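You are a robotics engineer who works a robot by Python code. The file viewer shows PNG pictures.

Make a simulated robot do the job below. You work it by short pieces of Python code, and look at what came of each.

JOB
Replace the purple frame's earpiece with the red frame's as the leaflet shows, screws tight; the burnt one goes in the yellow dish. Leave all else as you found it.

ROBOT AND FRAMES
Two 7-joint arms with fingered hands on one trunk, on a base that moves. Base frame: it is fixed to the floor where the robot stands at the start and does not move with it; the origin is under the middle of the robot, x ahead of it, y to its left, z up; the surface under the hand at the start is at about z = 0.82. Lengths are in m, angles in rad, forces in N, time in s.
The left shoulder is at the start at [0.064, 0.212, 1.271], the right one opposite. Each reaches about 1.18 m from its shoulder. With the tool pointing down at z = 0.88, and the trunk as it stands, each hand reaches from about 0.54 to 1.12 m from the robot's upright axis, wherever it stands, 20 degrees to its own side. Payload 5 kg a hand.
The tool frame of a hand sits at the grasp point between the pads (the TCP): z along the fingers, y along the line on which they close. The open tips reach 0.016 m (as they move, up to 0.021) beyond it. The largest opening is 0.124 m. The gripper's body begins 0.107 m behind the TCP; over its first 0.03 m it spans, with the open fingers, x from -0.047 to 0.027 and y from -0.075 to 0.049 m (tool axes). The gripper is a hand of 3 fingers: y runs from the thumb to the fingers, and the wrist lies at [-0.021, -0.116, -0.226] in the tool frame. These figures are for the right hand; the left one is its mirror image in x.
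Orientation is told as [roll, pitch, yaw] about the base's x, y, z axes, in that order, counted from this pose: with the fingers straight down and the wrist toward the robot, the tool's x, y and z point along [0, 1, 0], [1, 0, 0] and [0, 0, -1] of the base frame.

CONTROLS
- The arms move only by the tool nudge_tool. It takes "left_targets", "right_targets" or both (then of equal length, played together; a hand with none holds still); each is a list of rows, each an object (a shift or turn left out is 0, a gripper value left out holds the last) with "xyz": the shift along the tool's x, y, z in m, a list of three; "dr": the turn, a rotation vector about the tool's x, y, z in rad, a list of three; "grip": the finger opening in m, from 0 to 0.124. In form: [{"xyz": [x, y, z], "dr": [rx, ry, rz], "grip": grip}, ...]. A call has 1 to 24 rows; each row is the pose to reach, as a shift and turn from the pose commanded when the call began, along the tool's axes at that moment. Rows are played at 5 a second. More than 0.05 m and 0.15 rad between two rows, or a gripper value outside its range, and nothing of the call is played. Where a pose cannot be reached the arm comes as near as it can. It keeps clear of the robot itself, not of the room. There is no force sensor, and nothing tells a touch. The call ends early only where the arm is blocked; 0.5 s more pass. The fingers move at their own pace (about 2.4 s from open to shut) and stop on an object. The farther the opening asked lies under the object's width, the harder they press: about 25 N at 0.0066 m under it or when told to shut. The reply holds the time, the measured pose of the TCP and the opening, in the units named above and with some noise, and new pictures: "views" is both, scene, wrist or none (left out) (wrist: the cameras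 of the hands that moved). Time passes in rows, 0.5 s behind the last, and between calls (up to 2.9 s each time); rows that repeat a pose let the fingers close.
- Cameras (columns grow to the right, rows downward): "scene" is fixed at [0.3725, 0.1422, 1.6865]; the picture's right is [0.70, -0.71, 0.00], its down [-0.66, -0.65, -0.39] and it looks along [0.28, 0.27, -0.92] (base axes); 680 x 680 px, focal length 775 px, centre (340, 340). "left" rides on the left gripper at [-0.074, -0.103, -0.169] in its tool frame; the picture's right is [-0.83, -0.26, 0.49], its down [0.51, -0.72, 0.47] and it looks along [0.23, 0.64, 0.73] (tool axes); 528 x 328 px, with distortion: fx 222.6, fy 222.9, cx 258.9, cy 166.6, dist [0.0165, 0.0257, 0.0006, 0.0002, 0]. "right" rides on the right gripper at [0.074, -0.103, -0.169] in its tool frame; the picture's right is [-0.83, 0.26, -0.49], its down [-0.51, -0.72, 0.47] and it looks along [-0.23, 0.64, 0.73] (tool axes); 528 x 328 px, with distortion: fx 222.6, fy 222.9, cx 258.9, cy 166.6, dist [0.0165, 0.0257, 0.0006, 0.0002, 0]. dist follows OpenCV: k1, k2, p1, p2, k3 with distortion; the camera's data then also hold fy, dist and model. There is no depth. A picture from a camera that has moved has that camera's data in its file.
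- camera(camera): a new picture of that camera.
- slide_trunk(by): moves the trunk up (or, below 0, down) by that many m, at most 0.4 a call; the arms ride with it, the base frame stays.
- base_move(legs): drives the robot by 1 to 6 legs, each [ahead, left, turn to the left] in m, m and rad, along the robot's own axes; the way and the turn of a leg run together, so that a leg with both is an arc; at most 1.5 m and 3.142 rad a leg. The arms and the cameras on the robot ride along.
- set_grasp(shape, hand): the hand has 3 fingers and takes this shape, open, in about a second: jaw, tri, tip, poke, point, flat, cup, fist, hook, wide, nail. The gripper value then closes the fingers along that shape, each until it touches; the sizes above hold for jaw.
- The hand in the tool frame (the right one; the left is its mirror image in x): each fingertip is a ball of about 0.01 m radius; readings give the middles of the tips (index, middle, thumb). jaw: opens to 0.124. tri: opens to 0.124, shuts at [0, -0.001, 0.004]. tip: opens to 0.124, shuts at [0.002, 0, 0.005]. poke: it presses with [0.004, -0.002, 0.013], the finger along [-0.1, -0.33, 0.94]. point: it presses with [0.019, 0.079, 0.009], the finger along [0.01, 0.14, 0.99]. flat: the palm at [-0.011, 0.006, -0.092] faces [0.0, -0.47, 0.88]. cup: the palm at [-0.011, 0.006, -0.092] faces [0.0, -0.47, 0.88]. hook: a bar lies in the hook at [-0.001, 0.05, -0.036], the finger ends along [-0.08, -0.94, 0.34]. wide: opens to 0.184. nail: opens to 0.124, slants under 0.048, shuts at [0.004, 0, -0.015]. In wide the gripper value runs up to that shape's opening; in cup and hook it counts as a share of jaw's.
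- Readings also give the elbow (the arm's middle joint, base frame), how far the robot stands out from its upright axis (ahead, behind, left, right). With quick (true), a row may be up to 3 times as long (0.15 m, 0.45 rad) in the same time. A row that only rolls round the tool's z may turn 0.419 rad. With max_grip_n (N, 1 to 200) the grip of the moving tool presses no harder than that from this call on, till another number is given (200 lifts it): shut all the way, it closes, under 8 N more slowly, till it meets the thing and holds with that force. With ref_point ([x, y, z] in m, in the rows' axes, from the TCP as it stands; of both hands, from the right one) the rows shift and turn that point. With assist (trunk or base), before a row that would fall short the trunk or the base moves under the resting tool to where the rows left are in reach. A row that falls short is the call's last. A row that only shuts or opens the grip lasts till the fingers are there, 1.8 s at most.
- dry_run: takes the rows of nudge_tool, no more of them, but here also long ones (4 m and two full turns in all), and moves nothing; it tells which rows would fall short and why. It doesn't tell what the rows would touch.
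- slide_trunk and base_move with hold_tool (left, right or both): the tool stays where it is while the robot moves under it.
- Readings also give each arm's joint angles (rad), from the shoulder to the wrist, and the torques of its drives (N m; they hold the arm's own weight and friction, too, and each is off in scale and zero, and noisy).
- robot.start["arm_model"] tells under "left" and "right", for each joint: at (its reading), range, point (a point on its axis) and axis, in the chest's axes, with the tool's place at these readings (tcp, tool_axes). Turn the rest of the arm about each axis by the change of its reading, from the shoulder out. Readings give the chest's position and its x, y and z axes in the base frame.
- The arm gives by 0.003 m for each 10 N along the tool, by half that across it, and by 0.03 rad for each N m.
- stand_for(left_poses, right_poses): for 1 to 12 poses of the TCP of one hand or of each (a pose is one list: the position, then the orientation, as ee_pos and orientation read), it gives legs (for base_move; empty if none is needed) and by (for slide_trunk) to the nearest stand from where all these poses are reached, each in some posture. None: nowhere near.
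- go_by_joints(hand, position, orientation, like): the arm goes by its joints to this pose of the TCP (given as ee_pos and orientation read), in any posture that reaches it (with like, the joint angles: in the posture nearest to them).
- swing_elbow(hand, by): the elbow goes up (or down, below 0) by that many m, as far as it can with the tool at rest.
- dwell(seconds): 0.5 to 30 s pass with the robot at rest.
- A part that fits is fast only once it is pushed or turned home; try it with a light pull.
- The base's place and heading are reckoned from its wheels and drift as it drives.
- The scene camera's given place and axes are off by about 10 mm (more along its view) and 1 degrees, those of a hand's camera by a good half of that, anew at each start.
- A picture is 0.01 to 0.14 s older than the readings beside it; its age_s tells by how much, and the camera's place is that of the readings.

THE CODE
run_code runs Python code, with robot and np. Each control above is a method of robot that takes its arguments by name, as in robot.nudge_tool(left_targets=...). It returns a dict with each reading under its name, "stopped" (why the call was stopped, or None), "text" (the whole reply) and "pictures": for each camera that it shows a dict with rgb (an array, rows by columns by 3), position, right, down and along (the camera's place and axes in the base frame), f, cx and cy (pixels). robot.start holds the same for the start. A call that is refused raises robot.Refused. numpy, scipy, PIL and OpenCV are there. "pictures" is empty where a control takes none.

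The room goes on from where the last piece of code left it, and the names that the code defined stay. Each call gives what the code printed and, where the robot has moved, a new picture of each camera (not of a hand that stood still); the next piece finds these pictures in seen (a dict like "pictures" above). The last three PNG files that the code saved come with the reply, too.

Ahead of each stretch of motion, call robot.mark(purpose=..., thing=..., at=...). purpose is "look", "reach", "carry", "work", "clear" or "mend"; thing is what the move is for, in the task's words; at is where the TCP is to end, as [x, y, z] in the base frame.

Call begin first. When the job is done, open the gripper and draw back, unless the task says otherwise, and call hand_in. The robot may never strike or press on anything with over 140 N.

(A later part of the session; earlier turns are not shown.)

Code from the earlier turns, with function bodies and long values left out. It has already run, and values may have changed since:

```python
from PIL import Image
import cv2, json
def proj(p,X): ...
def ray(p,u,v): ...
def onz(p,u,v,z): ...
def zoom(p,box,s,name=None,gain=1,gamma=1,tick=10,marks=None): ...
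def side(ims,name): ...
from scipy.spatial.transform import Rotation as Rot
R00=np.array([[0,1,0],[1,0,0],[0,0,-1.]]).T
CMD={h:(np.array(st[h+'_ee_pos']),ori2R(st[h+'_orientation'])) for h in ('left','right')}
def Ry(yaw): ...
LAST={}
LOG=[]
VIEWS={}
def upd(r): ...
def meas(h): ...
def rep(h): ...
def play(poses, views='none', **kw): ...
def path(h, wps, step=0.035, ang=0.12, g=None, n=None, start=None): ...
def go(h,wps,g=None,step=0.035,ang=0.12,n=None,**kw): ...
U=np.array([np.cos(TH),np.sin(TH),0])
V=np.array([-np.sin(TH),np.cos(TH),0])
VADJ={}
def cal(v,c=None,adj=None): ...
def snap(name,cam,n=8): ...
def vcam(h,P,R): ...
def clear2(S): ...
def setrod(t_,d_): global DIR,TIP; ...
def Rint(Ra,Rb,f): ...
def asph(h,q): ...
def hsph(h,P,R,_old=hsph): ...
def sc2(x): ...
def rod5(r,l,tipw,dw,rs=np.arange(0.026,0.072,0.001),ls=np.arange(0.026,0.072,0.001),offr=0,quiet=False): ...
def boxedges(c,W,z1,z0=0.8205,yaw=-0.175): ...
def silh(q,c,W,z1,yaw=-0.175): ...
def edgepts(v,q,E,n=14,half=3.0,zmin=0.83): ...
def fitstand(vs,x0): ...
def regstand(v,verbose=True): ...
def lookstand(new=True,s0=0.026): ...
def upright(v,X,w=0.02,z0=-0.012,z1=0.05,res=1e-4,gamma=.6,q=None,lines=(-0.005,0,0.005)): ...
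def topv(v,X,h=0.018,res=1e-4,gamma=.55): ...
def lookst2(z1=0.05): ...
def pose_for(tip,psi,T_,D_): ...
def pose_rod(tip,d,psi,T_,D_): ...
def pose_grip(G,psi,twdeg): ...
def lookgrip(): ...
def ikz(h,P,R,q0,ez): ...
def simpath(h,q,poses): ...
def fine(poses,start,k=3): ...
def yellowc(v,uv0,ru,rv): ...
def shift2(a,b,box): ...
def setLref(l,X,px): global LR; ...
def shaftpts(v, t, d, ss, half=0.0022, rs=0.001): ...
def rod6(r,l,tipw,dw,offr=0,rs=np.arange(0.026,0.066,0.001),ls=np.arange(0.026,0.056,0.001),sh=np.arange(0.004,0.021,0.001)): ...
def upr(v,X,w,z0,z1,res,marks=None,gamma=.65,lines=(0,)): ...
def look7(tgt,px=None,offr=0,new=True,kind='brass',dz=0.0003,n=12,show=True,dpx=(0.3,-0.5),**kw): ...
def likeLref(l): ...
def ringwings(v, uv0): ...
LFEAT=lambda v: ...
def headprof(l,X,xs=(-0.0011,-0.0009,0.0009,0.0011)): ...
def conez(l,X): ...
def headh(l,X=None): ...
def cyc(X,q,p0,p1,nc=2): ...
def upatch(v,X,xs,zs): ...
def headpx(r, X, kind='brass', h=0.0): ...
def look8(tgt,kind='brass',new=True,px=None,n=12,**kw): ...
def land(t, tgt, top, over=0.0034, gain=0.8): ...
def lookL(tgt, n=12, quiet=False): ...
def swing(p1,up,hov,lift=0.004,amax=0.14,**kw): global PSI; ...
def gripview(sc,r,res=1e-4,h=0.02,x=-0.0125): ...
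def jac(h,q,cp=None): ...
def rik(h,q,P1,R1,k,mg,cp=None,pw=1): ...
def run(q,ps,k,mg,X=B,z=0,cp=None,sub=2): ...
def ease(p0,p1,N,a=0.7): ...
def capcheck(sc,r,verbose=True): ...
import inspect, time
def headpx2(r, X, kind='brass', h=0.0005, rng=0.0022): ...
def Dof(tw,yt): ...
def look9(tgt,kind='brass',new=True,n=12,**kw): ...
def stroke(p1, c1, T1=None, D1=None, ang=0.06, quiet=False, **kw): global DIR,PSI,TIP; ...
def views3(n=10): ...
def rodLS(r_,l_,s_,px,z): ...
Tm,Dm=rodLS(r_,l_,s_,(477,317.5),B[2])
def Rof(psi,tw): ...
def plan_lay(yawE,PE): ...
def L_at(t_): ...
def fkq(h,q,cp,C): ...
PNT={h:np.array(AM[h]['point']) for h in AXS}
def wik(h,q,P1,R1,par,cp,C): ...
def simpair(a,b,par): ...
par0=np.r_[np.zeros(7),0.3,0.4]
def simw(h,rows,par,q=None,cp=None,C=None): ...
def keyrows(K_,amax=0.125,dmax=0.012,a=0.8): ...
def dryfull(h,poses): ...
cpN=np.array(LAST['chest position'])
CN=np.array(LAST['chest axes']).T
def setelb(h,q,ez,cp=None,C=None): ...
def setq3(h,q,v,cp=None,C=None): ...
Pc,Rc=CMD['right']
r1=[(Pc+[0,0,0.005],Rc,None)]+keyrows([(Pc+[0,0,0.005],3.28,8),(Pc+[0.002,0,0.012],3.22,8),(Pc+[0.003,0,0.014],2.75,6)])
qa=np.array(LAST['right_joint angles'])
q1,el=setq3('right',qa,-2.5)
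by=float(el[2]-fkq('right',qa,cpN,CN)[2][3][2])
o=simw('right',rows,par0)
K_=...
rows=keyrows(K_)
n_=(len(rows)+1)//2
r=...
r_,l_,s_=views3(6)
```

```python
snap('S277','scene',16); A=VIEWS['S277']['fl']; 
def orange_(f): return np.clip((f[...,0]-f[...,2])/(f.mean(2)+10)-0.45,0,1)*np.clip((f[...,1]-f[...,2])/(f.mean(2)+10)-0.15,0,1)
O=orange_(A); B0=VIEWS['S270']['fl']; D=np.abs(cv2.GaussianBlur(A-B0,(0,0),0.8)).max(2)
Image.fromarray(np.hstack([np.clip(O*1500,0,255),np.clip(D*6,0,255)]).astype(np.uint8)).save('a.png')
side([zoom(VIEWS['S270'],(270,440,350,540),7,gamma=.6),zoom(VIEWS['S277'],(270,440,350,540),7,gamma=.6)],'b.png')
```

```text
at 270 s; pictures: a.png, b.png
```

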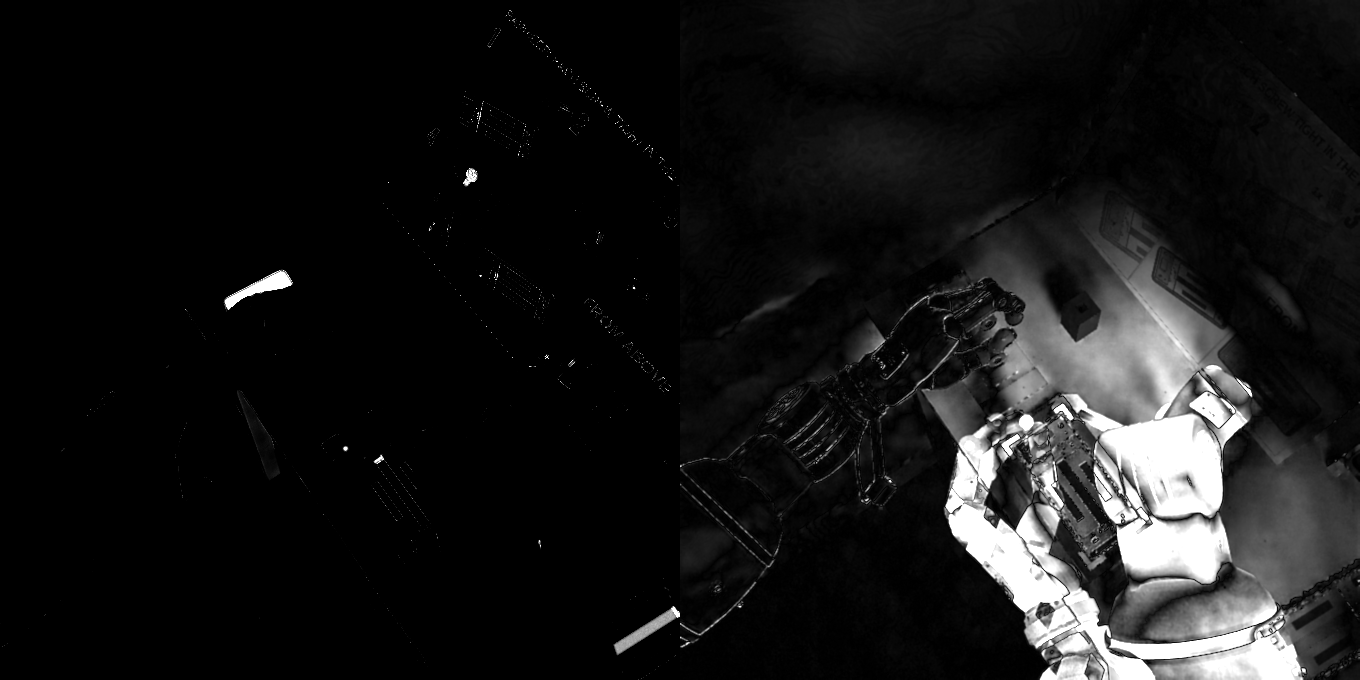

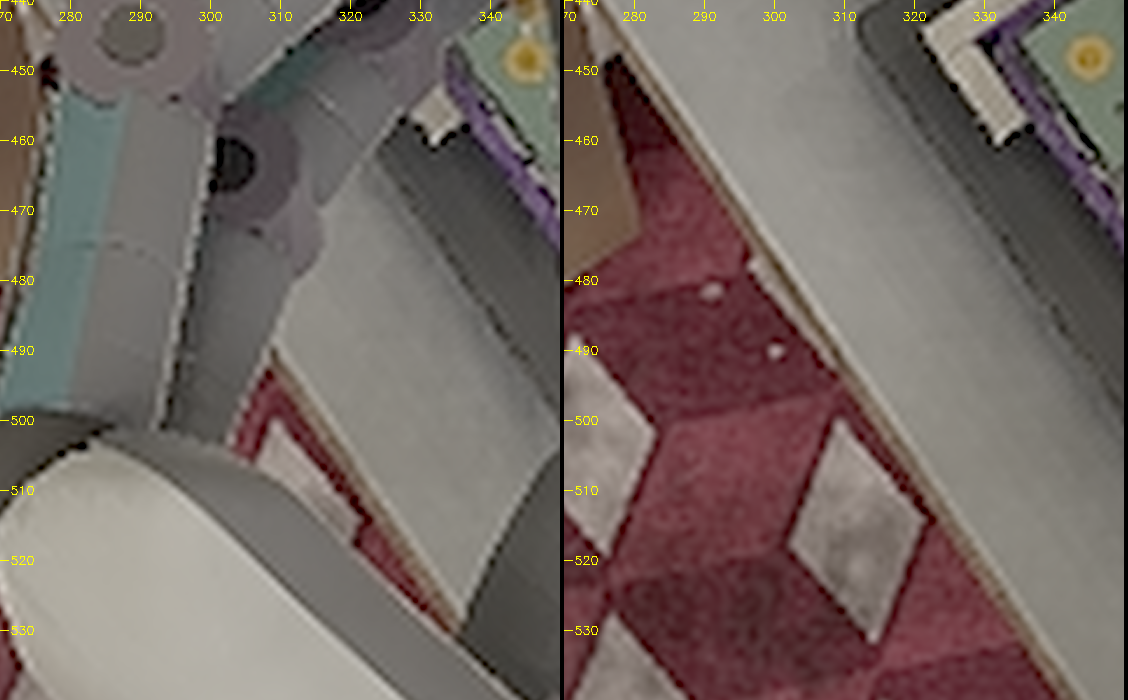

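```python
robot.mark(purpose='mend',thing='screwdriver',at=[0.63,0.24,0.95])
Pn=np.array([0.63,0.24,0.95]); Rn=Rof(0.75,62)
q=vcam('right',Pn,Rn); print(np.round(q['position'],3),np.round(proj(q,np.array([[0.52,0.43,0.82],[0.62,0.43,0.82],[0.54,0.56,0.82],[0.48,0.28,0.82]]))))
r=go('right',[(Pn,Rn)],step=0.03)
r_,l_,s_=views3(6); Image.fromarray(zoom(VIEWS[r_],(0,0,528,328),2.4,gamma=.7,tick=50)).save('a.png')
```

```text
[0.444 0.274 1.068] [[  29.   27.]
 [ 147.   67.]
 [  16. -123.]
 [ -16.  215.]]
right t 272.2 pos [0.6309 0.2412 0.9519] ori [-0.489, 0.005, 0.75] err mm [0.9 1.2 1.9] rot mrad [-4.  3.  0.] gap 0.0013 elbow [0.3593, -0.1836, 1.0591] 
   q [0.935, 0.014, -1.199, 1.616, 0.089, -1.492, 0.335] tau [36.98, -10.62, 14.03, 10.0, -0.76, 0.94, 0.32] stopped None
at 272 s; pictures: scene, right, a.png
```

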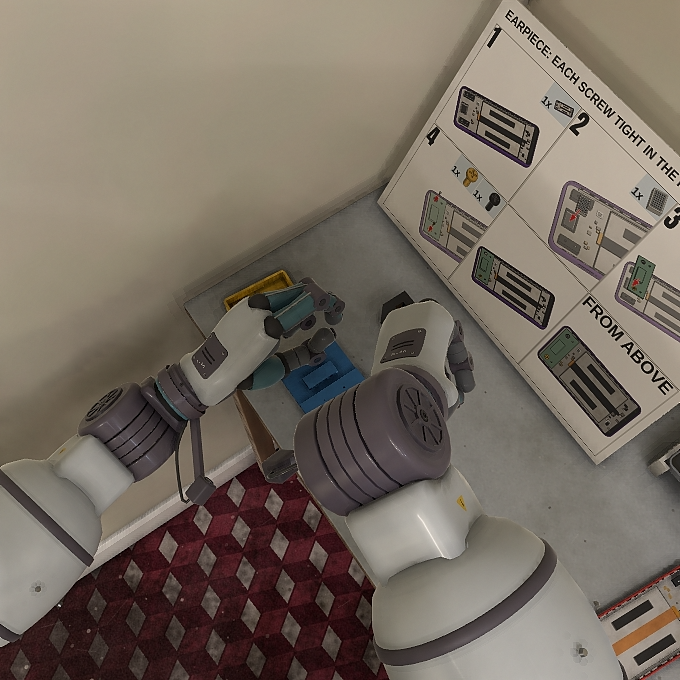

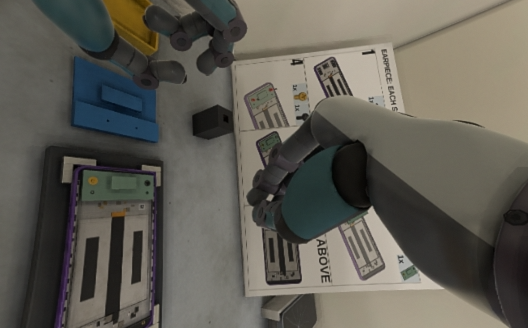

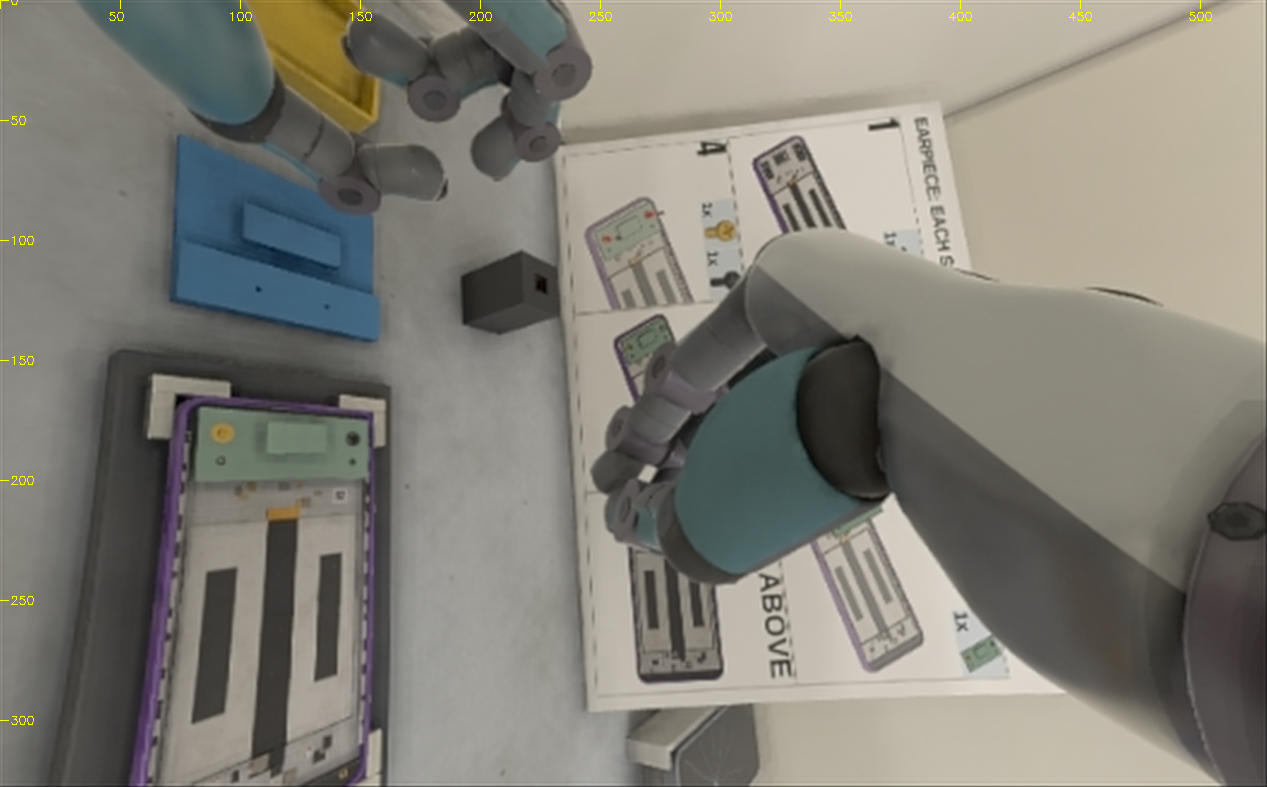

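```python
PL2=np.array([0.38,0.40,0.88]); RL2=Ry(-0.1)
rowsL=path('left',[(np.array([0.50,0.40,0.92]),Rint(CMD['left'][1],RL2,0.35)),(PL2,RL2)],step=0.03)
o=simw('left',rowsL,par0); print(len(rowsL)); 
for q_ in o[::3]: print(np.round(q_,2),clear2(asph('left',q_[:7])),np.round(fkq('left',q_[:7],cpN,CN)[2][3],2))
PR2=np.array([0.63,0.0,0.98]); RR2=Rof(0.0,80)
rowsR=path('right',[(PR2,RR2)],n=len(rowsL)); o=simw('right',rowsR,par0); print(np.round(o[-1],2))
print(dryfull('left',rowsL)['text'].split('\n')[0],dryfull('right',rowsR)['text'].split('\n')[0])
```

```text
13
[-0.15  0.47  0.13  1.72 -0.19  0.38  0.91  0.96  0.  ] [0.066 0.044 0.202 0.084] [-0.08  0.43  0.96]
[-0.38  0.66  0.15  1.97 -0.17  0.09  1.01  1.03  0.  ] [0.072 0.069 0.268 0.15 ] [-0.15  0.51  1.03]
[-0.62  0.94  0.2   2.18 -0.08 -0.24  1.09  1.15  0.  ] [0.014 0.108 0.316 0.197] [-0.16  0.6   1.15]
[-0.84  1.23  0.29  2.29  0.12 -0.51  1.13  1.26  0.  ] [-0.059  0.114  0.345  0.226] [-0.1   0.67  1.27]
[-0.89  1.43  0.29  2.31  0.33 -0.69  1.11  1.32  0.  ] [-0.093  0.106  0.345  0.23 ] [-0.03  0.69  1.32]
[ 0.75  0.28 -0.83  1.92  0.08 -1.8   0.75  1.01  0.  ]
every row is in reach every row is in reach
at 272 s; pictures: scene
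```

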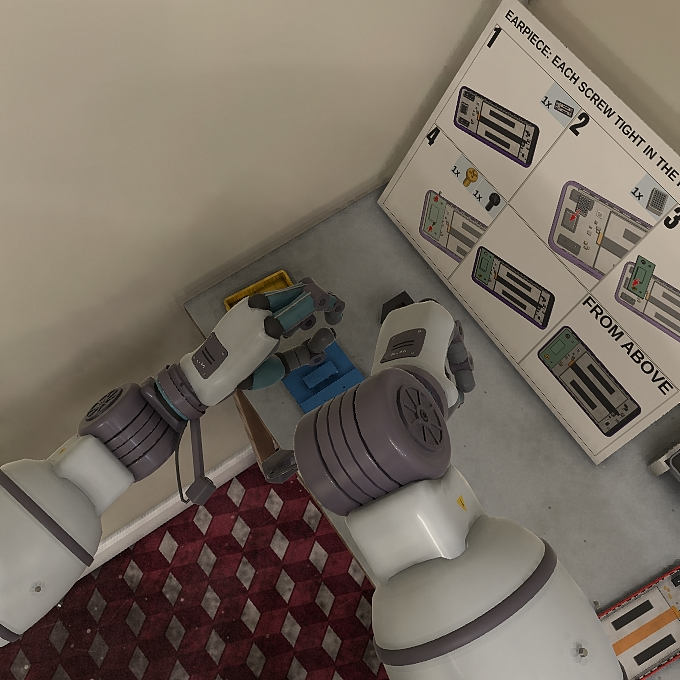

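```python
PR2=np.array([0.38,0.10,0.90]); RR2=Rof(0.25,86)
rowsR=path('right',[(np.array([0.50,0.16,0.94]),Rof(0.5,74)),(PR2,RR2)],step=0.032); o=simw('right',rowsR,par0); print(len(rowsR),np.round(o[-1],2)); txt=dryfull('right',rowsR)['text'].split('\n')[0]; print(txt)
if 'every' in txt:
    robot.mark(purpose='mend',thing='screwdriver',at=list(PR2))
    r=play({'right':rowsR}); rep('right')
    r_,l_,s_=views3(6); Image.fromarray(zoom(VIEWS[r_],(0,0,528,328),2.4,gamma=.6,tick=50)).save('a.png')
```

```text
11 [ 0.45  0.3  -1.13  2.26 -0.12 -1.76  0.87  0.94  0.  ]
every row is in reach
!! t: 275.0
left_ee_pos: [0.6205, 0.3898, 0.9014]
left_orientation: [-0.559, -1.137, 0.269]
left_finger_gap: 0.0131
left_shape: nail
left_fingertips: [[-0.0046, 0.0156, -0.0145], [0.0131, -0.0035, -0.057], [-0.0027, -0.0175, -0.0168]]
left_joint angles: [-0.094, 0.428, 0.126, 1.648, -0.192, 0.445, 0.892]
left_joint torques: [11.51, 17.18, 7.59, 16.25, 0.61, 1.45, -0.02]
left_elbow: [-0.0517, 0.4129, 0.9481]
right_ee_pos: [0.3891, 0.1054, 0.9077]
right_orientation: [-0.078, -0.002, 0.27]
right_finger_gap: 0.0013
right_shape: tri
right_fingertips: [[0.0114, 0.0055, 0.0047], [-0.0127, 0.0041, 0.0034], [0.0001, -0.0073, 0.0013]]
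right_joint angles: [0.471, 0.293, -1.124, 2.248, -0.103, -1.765, 0.846]
right_joint torques: [18.11, -1.49, 7.57, 11.62, -0.6, 1.04, 0.26]
right_elbow: [0.1779, -0.3203, 0.9424]
right joints allow a turn about the tool's z of: [0.698, -4.712]
trunk travel left (down, up): [-0.562, 0.001]
robot x, y, heading: [0.0013, 0.0013, 0.0]
stands out: [0.632, 0.26, 0.56, 0.408]
chest position: [-0.0147, 0.0009, 1.3811]
chest axes: [[0.9925, -0.0001, -0.1226], [0.0, 1.0, -0.0007], [0.1226, 0.0007, 0.9925]]
stopped in row 11 (right hand): the arm was blocked; the commanded pose is now the measured one
right t 275.0 pos [0.3891 0.1054 0.9077] ori [-0.078, -0.002, 0.27] err mm [9.1 5.4 7.7] rot mrad [-7. -4. 20.] gap 0.0013 elbow [0.1779, -0.3203, 0.9424] 
   q [0.471, 0.293, -1.124, 2.248, -0.103, -1.765, 0.846] tau [18.11, -1.49, 7.57, 11.62, -0.6, 1.04, 0.26] stopped stopped in row 11 (right hand): the arm was blocked; the commanded pose is now the measured one
at 275 s; pictures: scene, right, a.png
```

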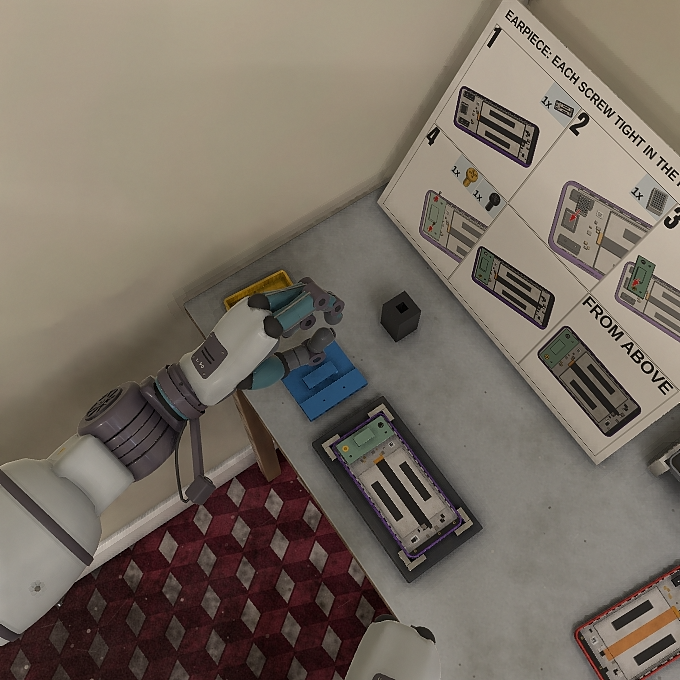

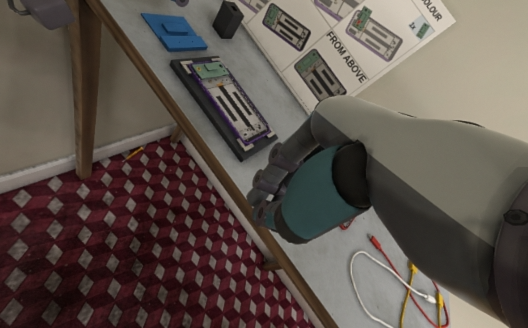

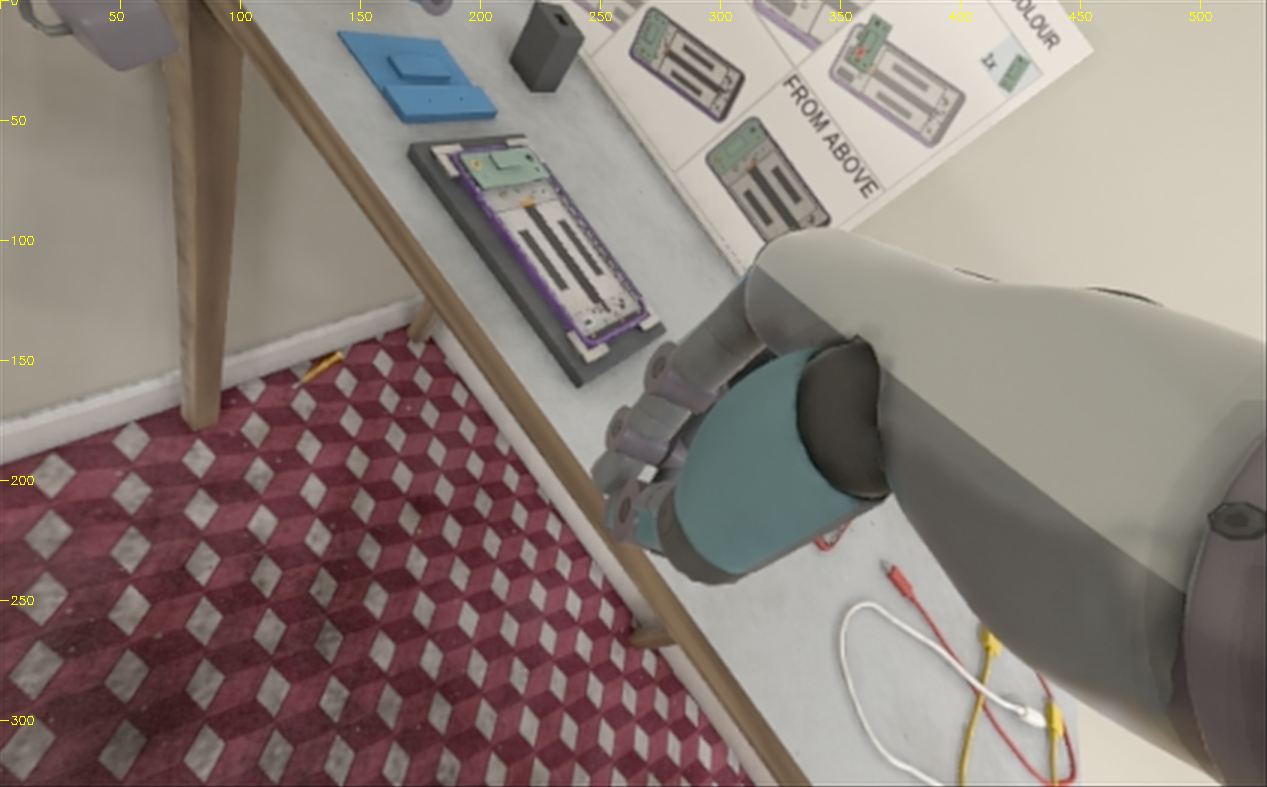

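```python
CMD['right']=meas('right')
snap('R279','right',16); VADJ['R279']=np.zeros(6); q=cal('R279')
Image.fromarray(zoom(VIEWS['R279'],(60,105,200,195),9,gamma=.6,tick=10)).save('a.png')
O0=np.array([0.535,0.571,0]); 
def uv_(X): return np.round([(X-O0)@U,(X-O0)@V,X[2]],3)
for nme,px,z in (('cap',(142,148),0.005),('tip',(122,162),0.002),('leg FL a',(77,178),0),('leg FL b',(91,176),0),('leg FL c',(80,179.5),0),('leg BL',(174,142),0),('skirt',(0,194),0),('skirt',(100,160),0),('skirt',(165,137),0),('back skirt',(200,163),0),('back skirt',(300,308),0),('leg BR',(266,268),0)):
    X=onz(q,*px,z); print(nme,np.round(X,3),uv_(X))
print(q['position'])
```

```text
cap [0.807 0.492 0.005] [ 0.282 -0.03   0.005]
tip [0.692 0.485 0.002] [ 0.169 -0.057  0.002]
leg FL a [0.527 0.522 0.   ] [ 0.   -0.05  0.  ]
leg FL b [0.565 0.501 0.   ] [ 0.042 -0.063  0.   ]
leg FL c [0.529 0.511 0.   ] [ 0.005 -0.06   0.   ]
leg BL [0.965 0.433 0.   ] [ 0.447 -0.061  0.   ]
skirt [0.353 0.594 0.   ] [-0.184 -0.009  0.   ]
skirt [0.635 0.541 0.   ] [ 0.104 -0.012  0.   ]
skirt [0.947 0.481 0.   ] [ 0.422 -0.017  0.   ]
back skirt [0.987 0.255 0.   ] [ 0.5   -0.232  0.   ]
back skirt [ 0.783 -0.692  0.   ] [ 0.464 -1.201  0.   ]
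leg BR [ 0.81  -0.404  0.   ] [ 0.44  -0.912  0.   ]
[0.2561 0.1634 1.075 ]
at 275 s; pictures: a.png
```

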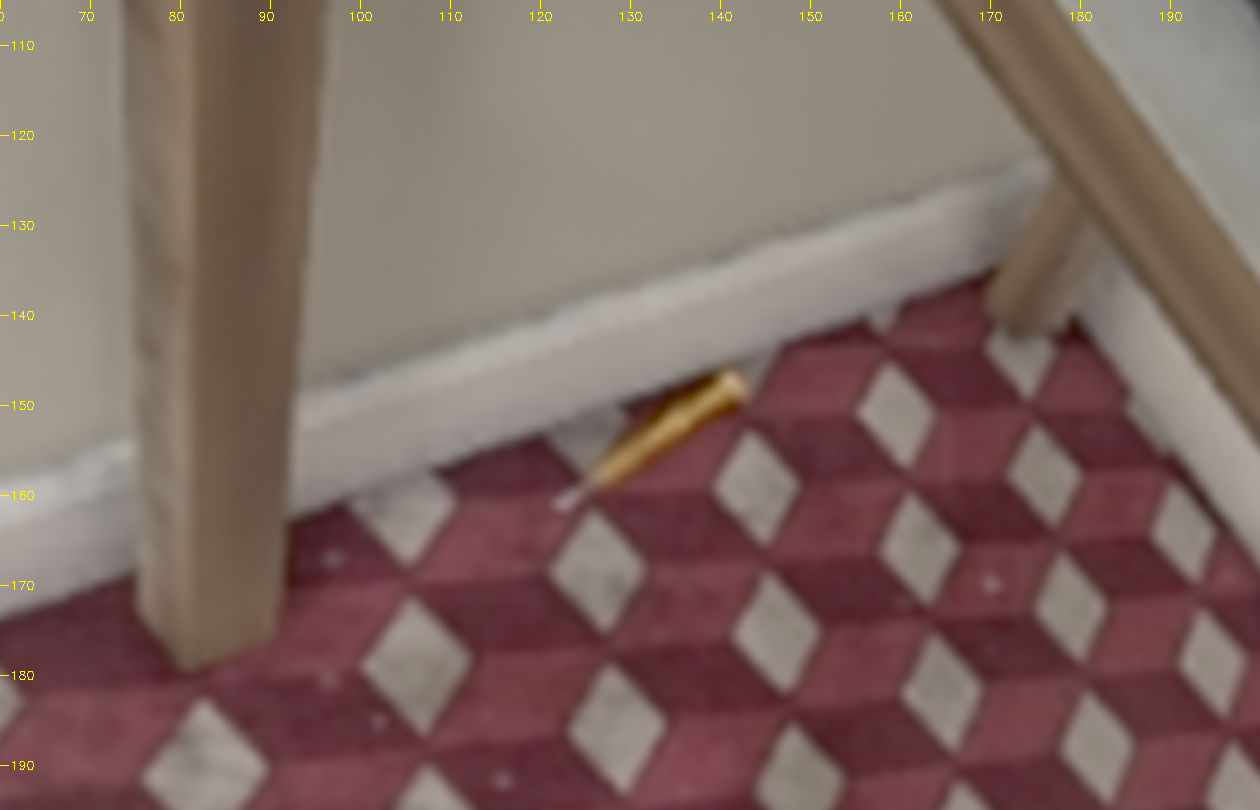

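```python
print(robot.start['text'][:1800])
for poses in ([[0.77,0.40,0.01,0,0,1.6]],[[0.77,0.40,0.01,-0.0,0,1.6],[0.76,0.32,0.01,0,0,1.4],[0.76,0.32,0.15,0,0,1.4]],[[0.6,0.0,0.0,0,0,0.3]],[[0.5,-0.2,0.0,0,0,0.0]]):
    r=robot.stand_for(right_poses=poses); print({k:v for k,v in r.items() if k not in('pictures',)})
```

```text
t: 0.0
left_ee_pos: [0.3473, 0.4912, 0.9509]
left_orientation: [0.0, 0.0, -0.001]
left_finger_gap: 0.1239
left_shape: jaw
left_fingertips: [[-0.0092, 0.0708, 0.004], [0.0164, 0.0708, 0.0045], [0.0, -0.0711, 0.0014]]
left_joint angles: [-0.394, 0.681, 0.977, 2.508, 1.087, -1.339, 0.129]
left_joint torques: [-4.6, 17.66, 11.35, 7.0, -0.07, 1.48, -0.01]
left_elbow: [-0.1799, 0.5372, 1.0139]
right_ee_pos: [0.6511, 0.0466, 1.0115]
right_orientation: [0.0, 0.0, -0.001]
right_finger_gap: 0.1239
right_shape: jaw
right_fingertips: [[0.0092, 0.0715, 0.0041], [-0.0158, 0.0726, 0.0052], [-0.0001, -0.0728, 0.0023]]
right_joint angles: [1.192, 0.206, -0.768, 2.079, 0.257, -2.011, 0.873]
right_joint torques: [34.52, -3.68, 12.87, 6.99, -0.63, 1.23, 0.33]
right_elbow: [0.4113, -0.2852, 0.9498]
trunk travel left (down, up): [-0.463, 0.101]
robot x, y, heading: [0.0013, 0.0012, 0.0]
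stands out: [0.747, 0.267, 0.628, 0.372]
chest position: [0.0456, -0.0009, 1.2799]
chest axes: [[0.9108, 0.0, -0.4128], [0.0, 1.0, 0.0], [0.4128, 0.0, 0.9108]]
{'stopped': None, 'text': 'legs: [[0.225, 0.3, 0.0], [0.0, 0.0, 0.262]]\nby: -0.5', 'legs': [[0.225, 0.3, 0.0], [0.0, 0.0, 0.262]], 'by': -0.5}
{'stopped': None, 'text': 'legs: [[0.225, 0.3, 0.0], [0.0, 0.0, 0.262]]\nby: -0.5', 'legs': [[0.225, 0.3, 0.0], [0.0, 0.0, 0.262]], 'by': -0.5}
{'stopped': None, 'text': 'legs: []\nby: -0.5', 'legs': [], 'by': -0.5}
{'stopped': None, 'text': 'legs: []\nby: -0.5', 'legs': [], 'by': -0.5}
at 275 s; pictures: scene
```

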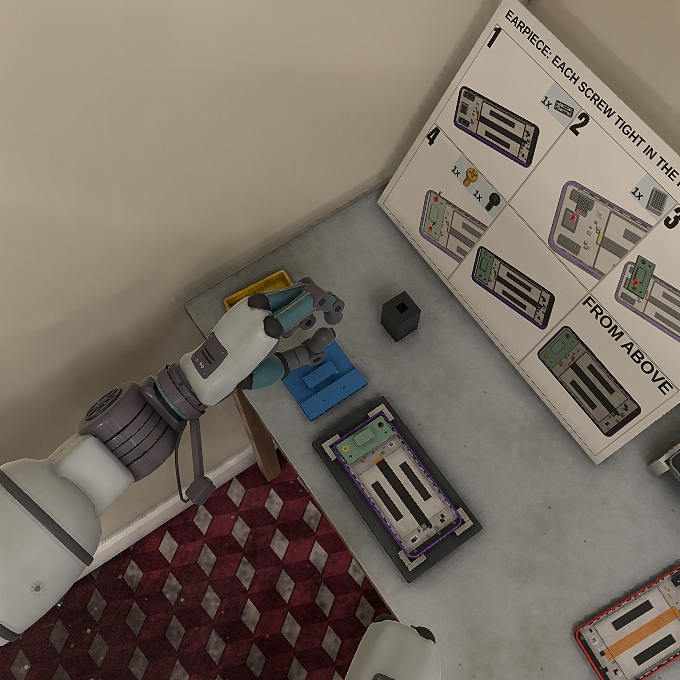

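```python
def okstand(p,o):
    r=robot.stand_for(right_poses=[list(map(float,p))+list(map(float,o))]); return (r.get('legs')==[]),r.get('by')
t_=time.time(); res=[]
for az in (-0.9,-0.45,0,0.45):
  for z in (0.0,0.2):
    lo,hi=0.45,1.3; byv=None
    for it in range(6):
        m=(lo+hi)/2; p=np.array([m*np.cos(az),-0.21+m*np.sin(az),z]); ok_,by=okstand(p,[0,0,az])
        if ok_: lo=m; byv=by
        else: hi=m
    w=np.array([lo*np.cos(az),-0.21+lo*np.sin(az),z])+Ry(az)@np.array([-0.021,-0.116,-0.226]); res.append(w); print(az,z,round(lo,3),byv,np.round(w,3))
print(time.time()-t_)
q=np.array(LAST['right_joint angles']); P,R,pts,_=fkq('right',q,cpN,CN); print(np.round(pts,3),np.linalg.norm(pts[3]-pts[1]),np.linalg.norm(pts[5]-pts[3])); print(np.round(PNT['right'],3))
```

```text
-0.9 0.0 0.649 -0.5 [ 0.315 -0.641  0.226]
-0.9 0.2 0.809 -0.5 [ 0.414 -0.766  0.426]
-0.45 0.0 0.649 -0.5 [ 0.471 -0.461  0.226]
-0.45 0.2 0.862 -0.5 [ 0.662 -0.553  0.426]
0 0.0 0.662 -0.5 [ 0.546 -0.231  0.226]
0 0.2 0.875 -0.5 [ 0.759 -0.231  0.426]
0.45 0.0 0.649 -0.5 [0.489 0.003 0.226]
0.45 0.2 0.862 -0.5 [0.681 0.095 0.426]
29.20221781730652
[[ 0.004 -0.129  1.379]
 [ 0.004 -0.213  1.379]
 [ 0.051 -0.254  1.25 ]
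 [ 0.178 -0.32   0.945]
 [ 0.224 -0.188  0.986]
 [ 0.278  0.068  1.133]
 [ 0.311  0.074  1.089]] 0.47977654978737966 0.4430507504610881
[[ 0.02  -0.128  0.   ]
 [ 0.02  -0.212  0.   ]
 [ 0.15  -0.241 -0.052]
 [ 0.469 -0.285 -0.151]
 [ 0.492 -0.182 -0.051]
 [ 0.463  0.026  0.164]
 [ 0.511  0.026  0.138]]
at 275 s; pictures: scene
```

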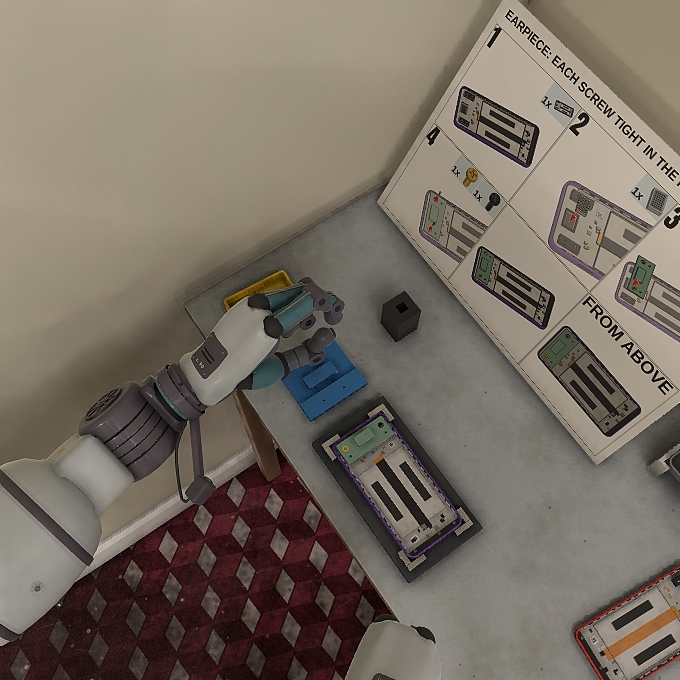

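```python
print(L_at(217.0)['right_elbow'])
for X in ([0.18,-0.42,0.85],[0.42,-0.42,0.87],[0.2,-0.45,0.3],[-0.4,-0.2,0.5],[-0.4,0.3,0.6]):
    out=[]
    for v in VIEWS:
        if v[0] not in 'RL': continue
        try: q=cal(v)
        except Exception: continue
        dd=np.array(X)-q['position']; 
        if dd@q['along']<0.5*np.linalg.norm(dd): continue
        u,v_=proj(q,np.array(X))
        if 0<u<528 and 0<v_<328: out.append((v,int(u),int(v_)))
    print(X,out[:25])
```

```text
[0.3845, -0.3872, 0.9577]
[0.18, -0.42, 0.85] [('R18', 501, 192), ('R101', 504, 192), ('R102', 505, 193), ('R103', 506, 193), ('R104', 506, 193), ('R107', 506, 193), ('R108', 521, 188), ('R109', 522, 188), ('R110', 524, 188), ('R111', 524, 188)]
[0.42, -0.42, 0.87] [('R18', 457, 118), ('R101', 460, 117), ('R102', 461, 118), ('R103', 461, 117), ('R104', 461, 117), ('R107', 461, 117), ('R108', 471, 111), ('R109', 472, 111), ('R110', 473, 110), ('R111', 473, 110)]
[0.2, -0.45, 0.3] [('R18', 348, 210), ('R101', 349, 210), ('R102', 349, 210), ('R103', 349, 210), ('R104', 349, 210), ('R107', 350, 211), ('R108', 357, 208), ('R109', 357, 208), ('R110', 358, 208), ('R111', 358, 208)]
[-0.4, -0.2, 0.5] []
[-0.4, 0.3, 0.6] []
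at 275 s; pictures: none, as the robot has not moved
```

```python
ims=[zoom(VIEWS[v],(0,0,528,328),1.5,gamma=.6,tick=50) for v in ('R18','R0','R273','R276')]
Image.fromarray(np.vstack([np.hstack(ims[:2]),np.hstack(ims[2:])])).save('a.png')
```

```text
at 275 s; pictures: a.png
```

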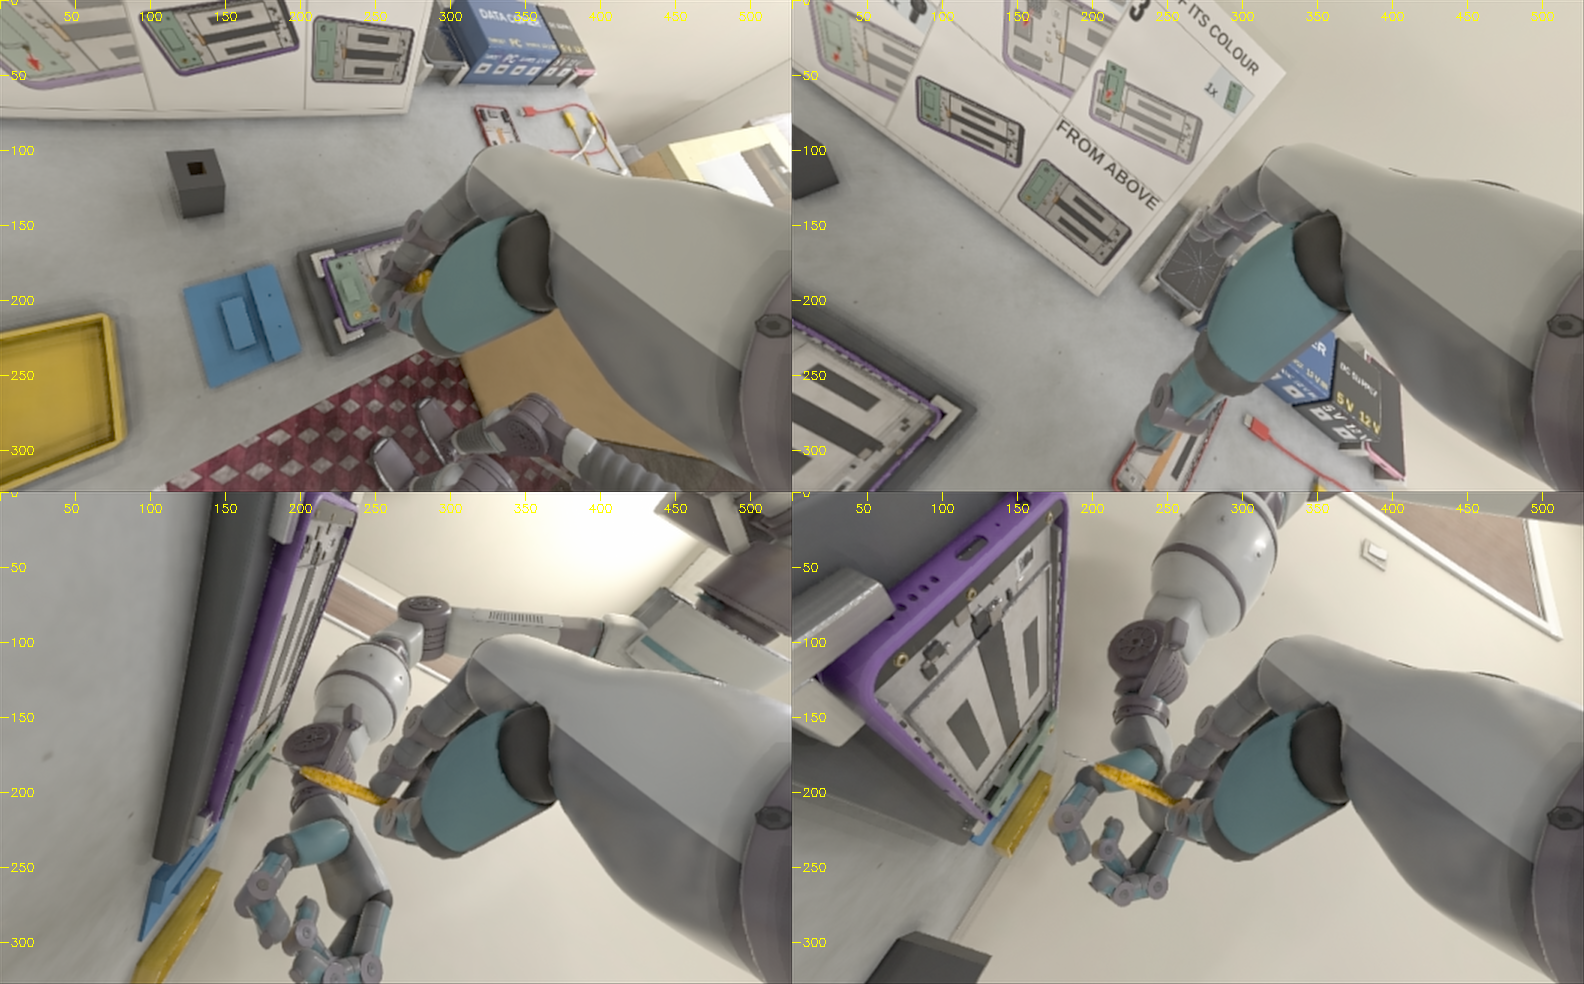

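```python
side([zoom(VIEWS['R18'],(230,190,528,328),3.2,gamma=.6,tick=10),zoom(VIEWS['R18'],(370,40,528,150),4,gamma=.9,tick=10)],'a.png')
print(cal('R18')['position'])
print([ (v,np.round(VIEWS[v]['position'],2).tolist(),np.round(VIEWS[v]['along'],2).tolist()) for v in VIEWS if v[0] in 'RL' and VIEWS[v]['along'][1]<-0.3][:60])
```

```text
[0.5498 0.4126 1.1276]
[('R18', [0.55, 0.4, 1.12], [0.08, -0.54, -0.84]), ('R101', [0.55, 0.4, 1.11], [0.08, -0.54, -0.84]), ('R102', [0.55, 0.4, 1.11], [0.08, -0.54, -0.84]), ('R103', [0.55, 0.4, 1.11], [0.08, -0.54, -0.84]), ('R104', [0.55, 0.4, 1.11], [0.08, -0.54, -0.84]), ('R107', [0.55, 0.4, 1.11], [0.09, -0.54, -0.84]), ('R108', [0.55, 0.4, 1.12], [0.1, -0.51, -0.85]), ('R109', [0.54, 0.4, 1.12], [0.1, -0.51, -0.85]), ('R110', [0.55, 0.4, 1.11], [0.1, -0.51, -0.85]), ('R111', [0.54, 0.4, 1.11], [0.1, -0.51, -0.85]), ('R224', [0.58, 0.27, 1.0], [0.6, -0.33, -0.73]), ('R225', [0.58, 0.27, 0.98], [0.6, -0.33, -0.73]), ('R226', [0.58, 0.27, 1.01], [0.6, -0.33, -0.73]), ('R227', [0.58, 0.27, 0.99], [0.6, -0.33, -0.73]), ('R228', [0.58, 0.27, 0.99], [0.6, -0.33, -0.73])]
at 275 s; pictures: a.png
```

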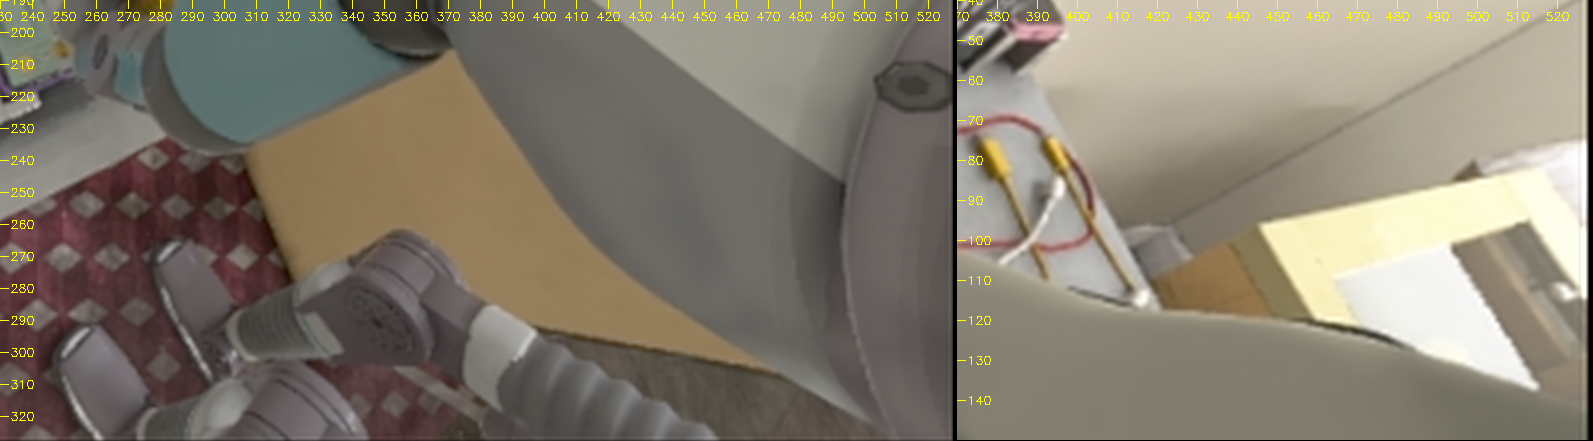

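```python
q=cal('R18')
for nme,px,z in (('floor line',(306,238),0),('floor line',(323,277),0),('toe R',(283,265),0.03),('toe L',(256,292),0.03),('foot R outer',(303,282),0.03),('skirt corner',(420,100),0.07)):
    X=onz(q,*px,z); print(nme,np.round(X,3),uv_(X))
for z in (0.85,0.9,0.93):
    print(z,[ (np.round(onz(q,*px,z)[:2],2).tolist(),uv_(onz(q,*px,z))[:2].tolist()) for px in ((445.5,96),(462,119),(515,82))])
Vc=uv_(onz(q,306,238,0))[1]
for px in ((400,293),(470,306),(445.5,96),(462,119),(421,111),(440,101)):
    dr=ray(q,*px); s_=(Vc-(q['position']-O0)@V)/(dr@V); X=q['position']+s_*dr; print('on the side plane',px,np.round(X,3),uv_(X))
```

```text
floor line [ 0.13  -0.342  0.   ] [-0.24  -0.969  0.   ]
floor line [-0.098 -0.304  0.   ] [-0.471 -0.972  0.   ]
toe R [ 0.119 -0.109  0.03 ] [-0.291 -0.742  0.03 ]
toe L [0.115 0.084 0.03 ] [-0.329 -0.553  0.03 ]
foot R outer [-0.018 -0.16   0.03 ] [-0.417 -0.816  0.03 ]
skirt corner [ 0.433 -2.481  0.07 ] [ 0.431 -3.023  0.07 ]
0.85 [([0.49, -0.51], [0.139, -1.073]), ([0.4, -0.51], [0.053, -1.088]), ([0.35, -1.23], [0.129, -1.809])]
0.9 [([0.5, -0.34], [0.122, -0.907]), ([0.42, -0.34], [0.051, -0.92]), ([0.38, -0.94], [0.113, -1.511])]
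0.93 [([0.5, -0.24], [0.111, -0.808]), ([0.44, -0.24], [0.05, -0.819]), ([0.41, -0.76], [0.104, -1.332])]
on the side plane (400, 293) [-0.115 -0.298  0.443] [-0.489 -0.969  0.443]
on the side plane (470, 306) [-0.114 -0.298  0.659] [-0.488 -0.969  0.659]
on the side plane (445.5, 96) [ 0.492 -0.405  0.881] [ 0.128 -0.969  0.881]
on the side plane (462, 119) [ 0.417 -0.392  0.885] [ 0.052 -0.969  0.885]
on the side plane (421, 111) [ 0.486 -0.404  0.816] [ 0.121 -0.969  0.816]
on the side plane (440, 101) [ 0.487 -0.405  0.866] [ 0.122 -0.969  0.866]
at 275 s; pictures: none, as the robot has not moved
```

```python
cpN=np.array(LAST['chest position']); CN=np.array(LAST['chest axes']).T
def room(S):
    # clearance of spheres to: wall, counter, bench top, front-left leg, floor
    c,r=S[:,:3],S[:,3]; u=(c-O0)@U; v=(c-O0)@V; z=c[:,2]
    def box(lo,hi): p=np.c_[u,v,z]; return (np.linalg.norm(np.maximum(np.maximum(np.array(lo)-p,p-np.array(hi)),0),axis=1)-r).min()
    return np.round([(-0.015-v-r).min(),box([-0.5,-1.6,0],[0.13,-0.96,0.89]),box([0,-0.97,0.78],[0.5,0,0.825]),box([-0.005,-0.075,0],[0.065,0,0.8]),(z-r).min()],3)
def asph2(h,q,cp,C):
    P,R,pts,_=fkq(h,q,cp,C); e,w,s=pts[3],pts[5],pts[1]
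    return np.vstack([hsph(h,P,R)]+[np.r_[w+(e-w)*t,0.055+0.03*t] for t in(0,.25,.5,.75,1)]+[np.r_[s+(e-s)*t,.075] for t in (0,.25,.5,.75)])
def Rpitch(yaw,p): return Rot.from_euler('z',yaw).as_matrix()@Rot.from_euler('y',-p).as_matrix()@R00
for PLh,pit in ((np.array([0.27,0.30,0.72]),0.5),(np.array([0.25,0.30,0.68]),0.3)):
    RLh=Rpitch(0.0,pit); R0_=CMD['left'][1]
    rowsL=path('left',[(np.array([0.49,0.385,0.905]),Rint(R0_,RLh,0.05)),(np.array([0.39,0.36,0.84]),Rint(R0_,RLh,0.4)),(PLh,RLh)],step=0.032)
    o=simw('left',rowsL,par0); print(len(rowsL),dryfull('left',rowsL)['text'].split('\n')[0])
    for q_ in list(o[::3])+[o[-1]]: print(np.round(q_[:7],2),room(asph2('left',q_[:7],cpN,CN)),np.round(fkq('left',q_[:7],cpN,CN)[2][3],2))
    sh=np.array([-0.029,0.183,0]); print('after the step left',room(asph2('left',o[-1,:7],cpN+sh,CN)))
print(room(asph2('right',np.array(LAST['right_joint angles']),cpN,CN)))
```

```text
17 every row is in reach
[-0.14  0.42  0.14  1.68 -0.19  0.46  0.89] [0.051 0.591 0.031 0.097 0.805] [-0.07  0.41  0.95]
[-0.3   0.41  0.2   1.8  -0.18  0.46  0.88] [0.065 0.589 0.037 0.12  0.812] [-0.14  0.41  0.97]
[-0.48  0.38  0.25  1.93 -0.19  0.44  0.86] [0.09  0.588 0.08  0.155 0.819] [-0.22  0.4   0.99]
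[-0.63  0.34  0.23  2.02 -0.26  0.29  0.8 ] [0.138 0.588 0.103 0.19  0.803] [-0.28  0.38  1.03]
[-0.73  0.3   0.18  2.06 -0.33  0.13  0.74] [0.188 0.576 0.141 0.235 0.757] [-0.32  0.36  1.05]
[-0.77  0.25  0.11  2.08 -0.39 -0.01  0.68] [0.234 0.533 0.169 0.279 0.717] [-0.33  0.33  1.06]
[-0.77  0.23  0.1   2.08 -0.41 -0.05  0.66] [0.246 0.522 0.175 0.289 0.706] [-0.34  0.33  1.06]
after the step left [0.071 0.697 0.235 0.239 0.706]
18 every row is in reach
[-0.14  0.42  0.14  1.68 -0.19  0.46  0.89] [0.051 0.591 0.031 0.098 0.805] [-0.07  0.41  0.95]
[-0.3   0.41  0.21  1.81 -0.18  0.46  0.88] [0.066 0.589 0.038 0.121 0.813] [-0.14  0.41  0.97]
[-0.49  0.4   0.25  1.95 -0.2   0.4   0.87] [0.091 0.593 0.081 0.158 0.826] [-0.22  0.41  1.  ]
[-0.66  0.42  0.2   2.06 -0.26  0.16  0.84] [0.138 0.606 0.102 0.19  0.803] [-0.28  0.41  1.05]
[-0.75  0.41  0.13  2.1  -0.31 -0.03  0.8 ] [0.183 0.58  0.14  0.235 0.753] [-0.31  0.41  1.07]
[-0.77  0.4   0.04  2.09 -0.35 -0.2   0.75] [0.217 0.542 0.17  0.275 0.703] [-0.31  0.4   1.07]
[-0.75  0.38 -0.01  2.07 -0.37 -0.28  0.73] [0.225 0.523 0.187 0.295 0.676] [-0.31  0.39  1.07]
after the step left [0.05  0.698 0.246 0.247 0.676]
[ 0.416 -0.026  0.092  0.391  0.86 ]
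at 275 s; pictures: scene
```

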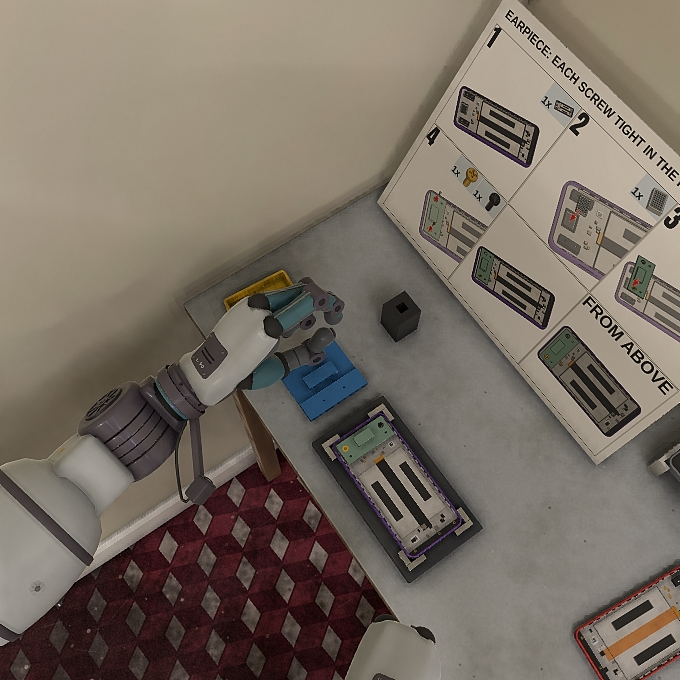

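```python
PLh=np.array([0.27,0.30,0.72]); RLh=Rpitch(0.0,0.5); R0_=CMD['left'][1]
rowsL=path('left',[(np.array([0.49,0.385,0.905]),Rint(R0_,RLh,0.05)),(np.array([0.39,0.36,0.84]),Rint(R0_,RLh,0.4)),(PLh,RLh)],step=0.032)
rowsR=path('right',[(np.array([0.41,0.11,0.945]),Rof(0.27,80))],n=6); o=simw('right',rowsR,par0)
for q_ in o[1::2]: print(np.round(q_[:7],2),room(asph2('right',q_[:7],cpN,CN)),np.round(fkq('right',q_[:7],cpN,CN)[2][3],3))
robot.mark(purpose='mend',thing='screwdriver',at=list(PLh))
r=play({'left':rowsL,'right':rowsR}); rep('left'); rep('right'); print(LAST['stands out'])
```

```text
[ 0.49  0.27 -1.12  2.25 -0.11 -1.81  0.82] [ 0.409 -0.018  0.103  0.392  0.862] [ 0.19  -0.306  0.947]
[ 0.53  0.24 -1.12  2.24 -0.11 -1.87  0.79] [ 0.4   -0.005  0.115  0.393  0.865] [ 0.205 -0.292  0.95 ]
[ 0.55  0.21 -1.12  2.23 -0.12 -1.91  0.77] [0.393 0.006 0.125 0.395 0.868] [ 0.215 -0.281  0.953]
left t 278.8 pos [0.2706 0.2948 0.7232] ori [-0.006, -0.5, 0.005] err mm [ 0.6 -5.2  3.2] rot mrad [-5. -0.  2.] gap 0.0131 elbow [-0.3357, 0.3251, 1.0601] 
   q [-0.773, 0.23, 0.091, 2.086, -0.363, -0.059, 0.614] tau [-12.28, 4.34, 3.0, 15.54, 0.1, 1.58, 0.02] stopped None
right t 278.8 pos [0.4101 0.1087 0.9421] ori [-0.171, -0.002, 0.269] err mm [ 0.1 -1.3 -2.9] rot mrad [ 4. -1. -1.] gap 0.0013 elbow [0.2158, -0.2829, 0.9525] 
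   q [0.555, 0.22, -1.124, 2.229, -0.11, -1.901, 0.777] tau [22.31, -5.82, 9.58, 10.31, -0.78, 0.99, 0.44] stopped None
[0.472, 0.419, 0.426, 0.376]
at 279 s; pictures: scene, right, left
```

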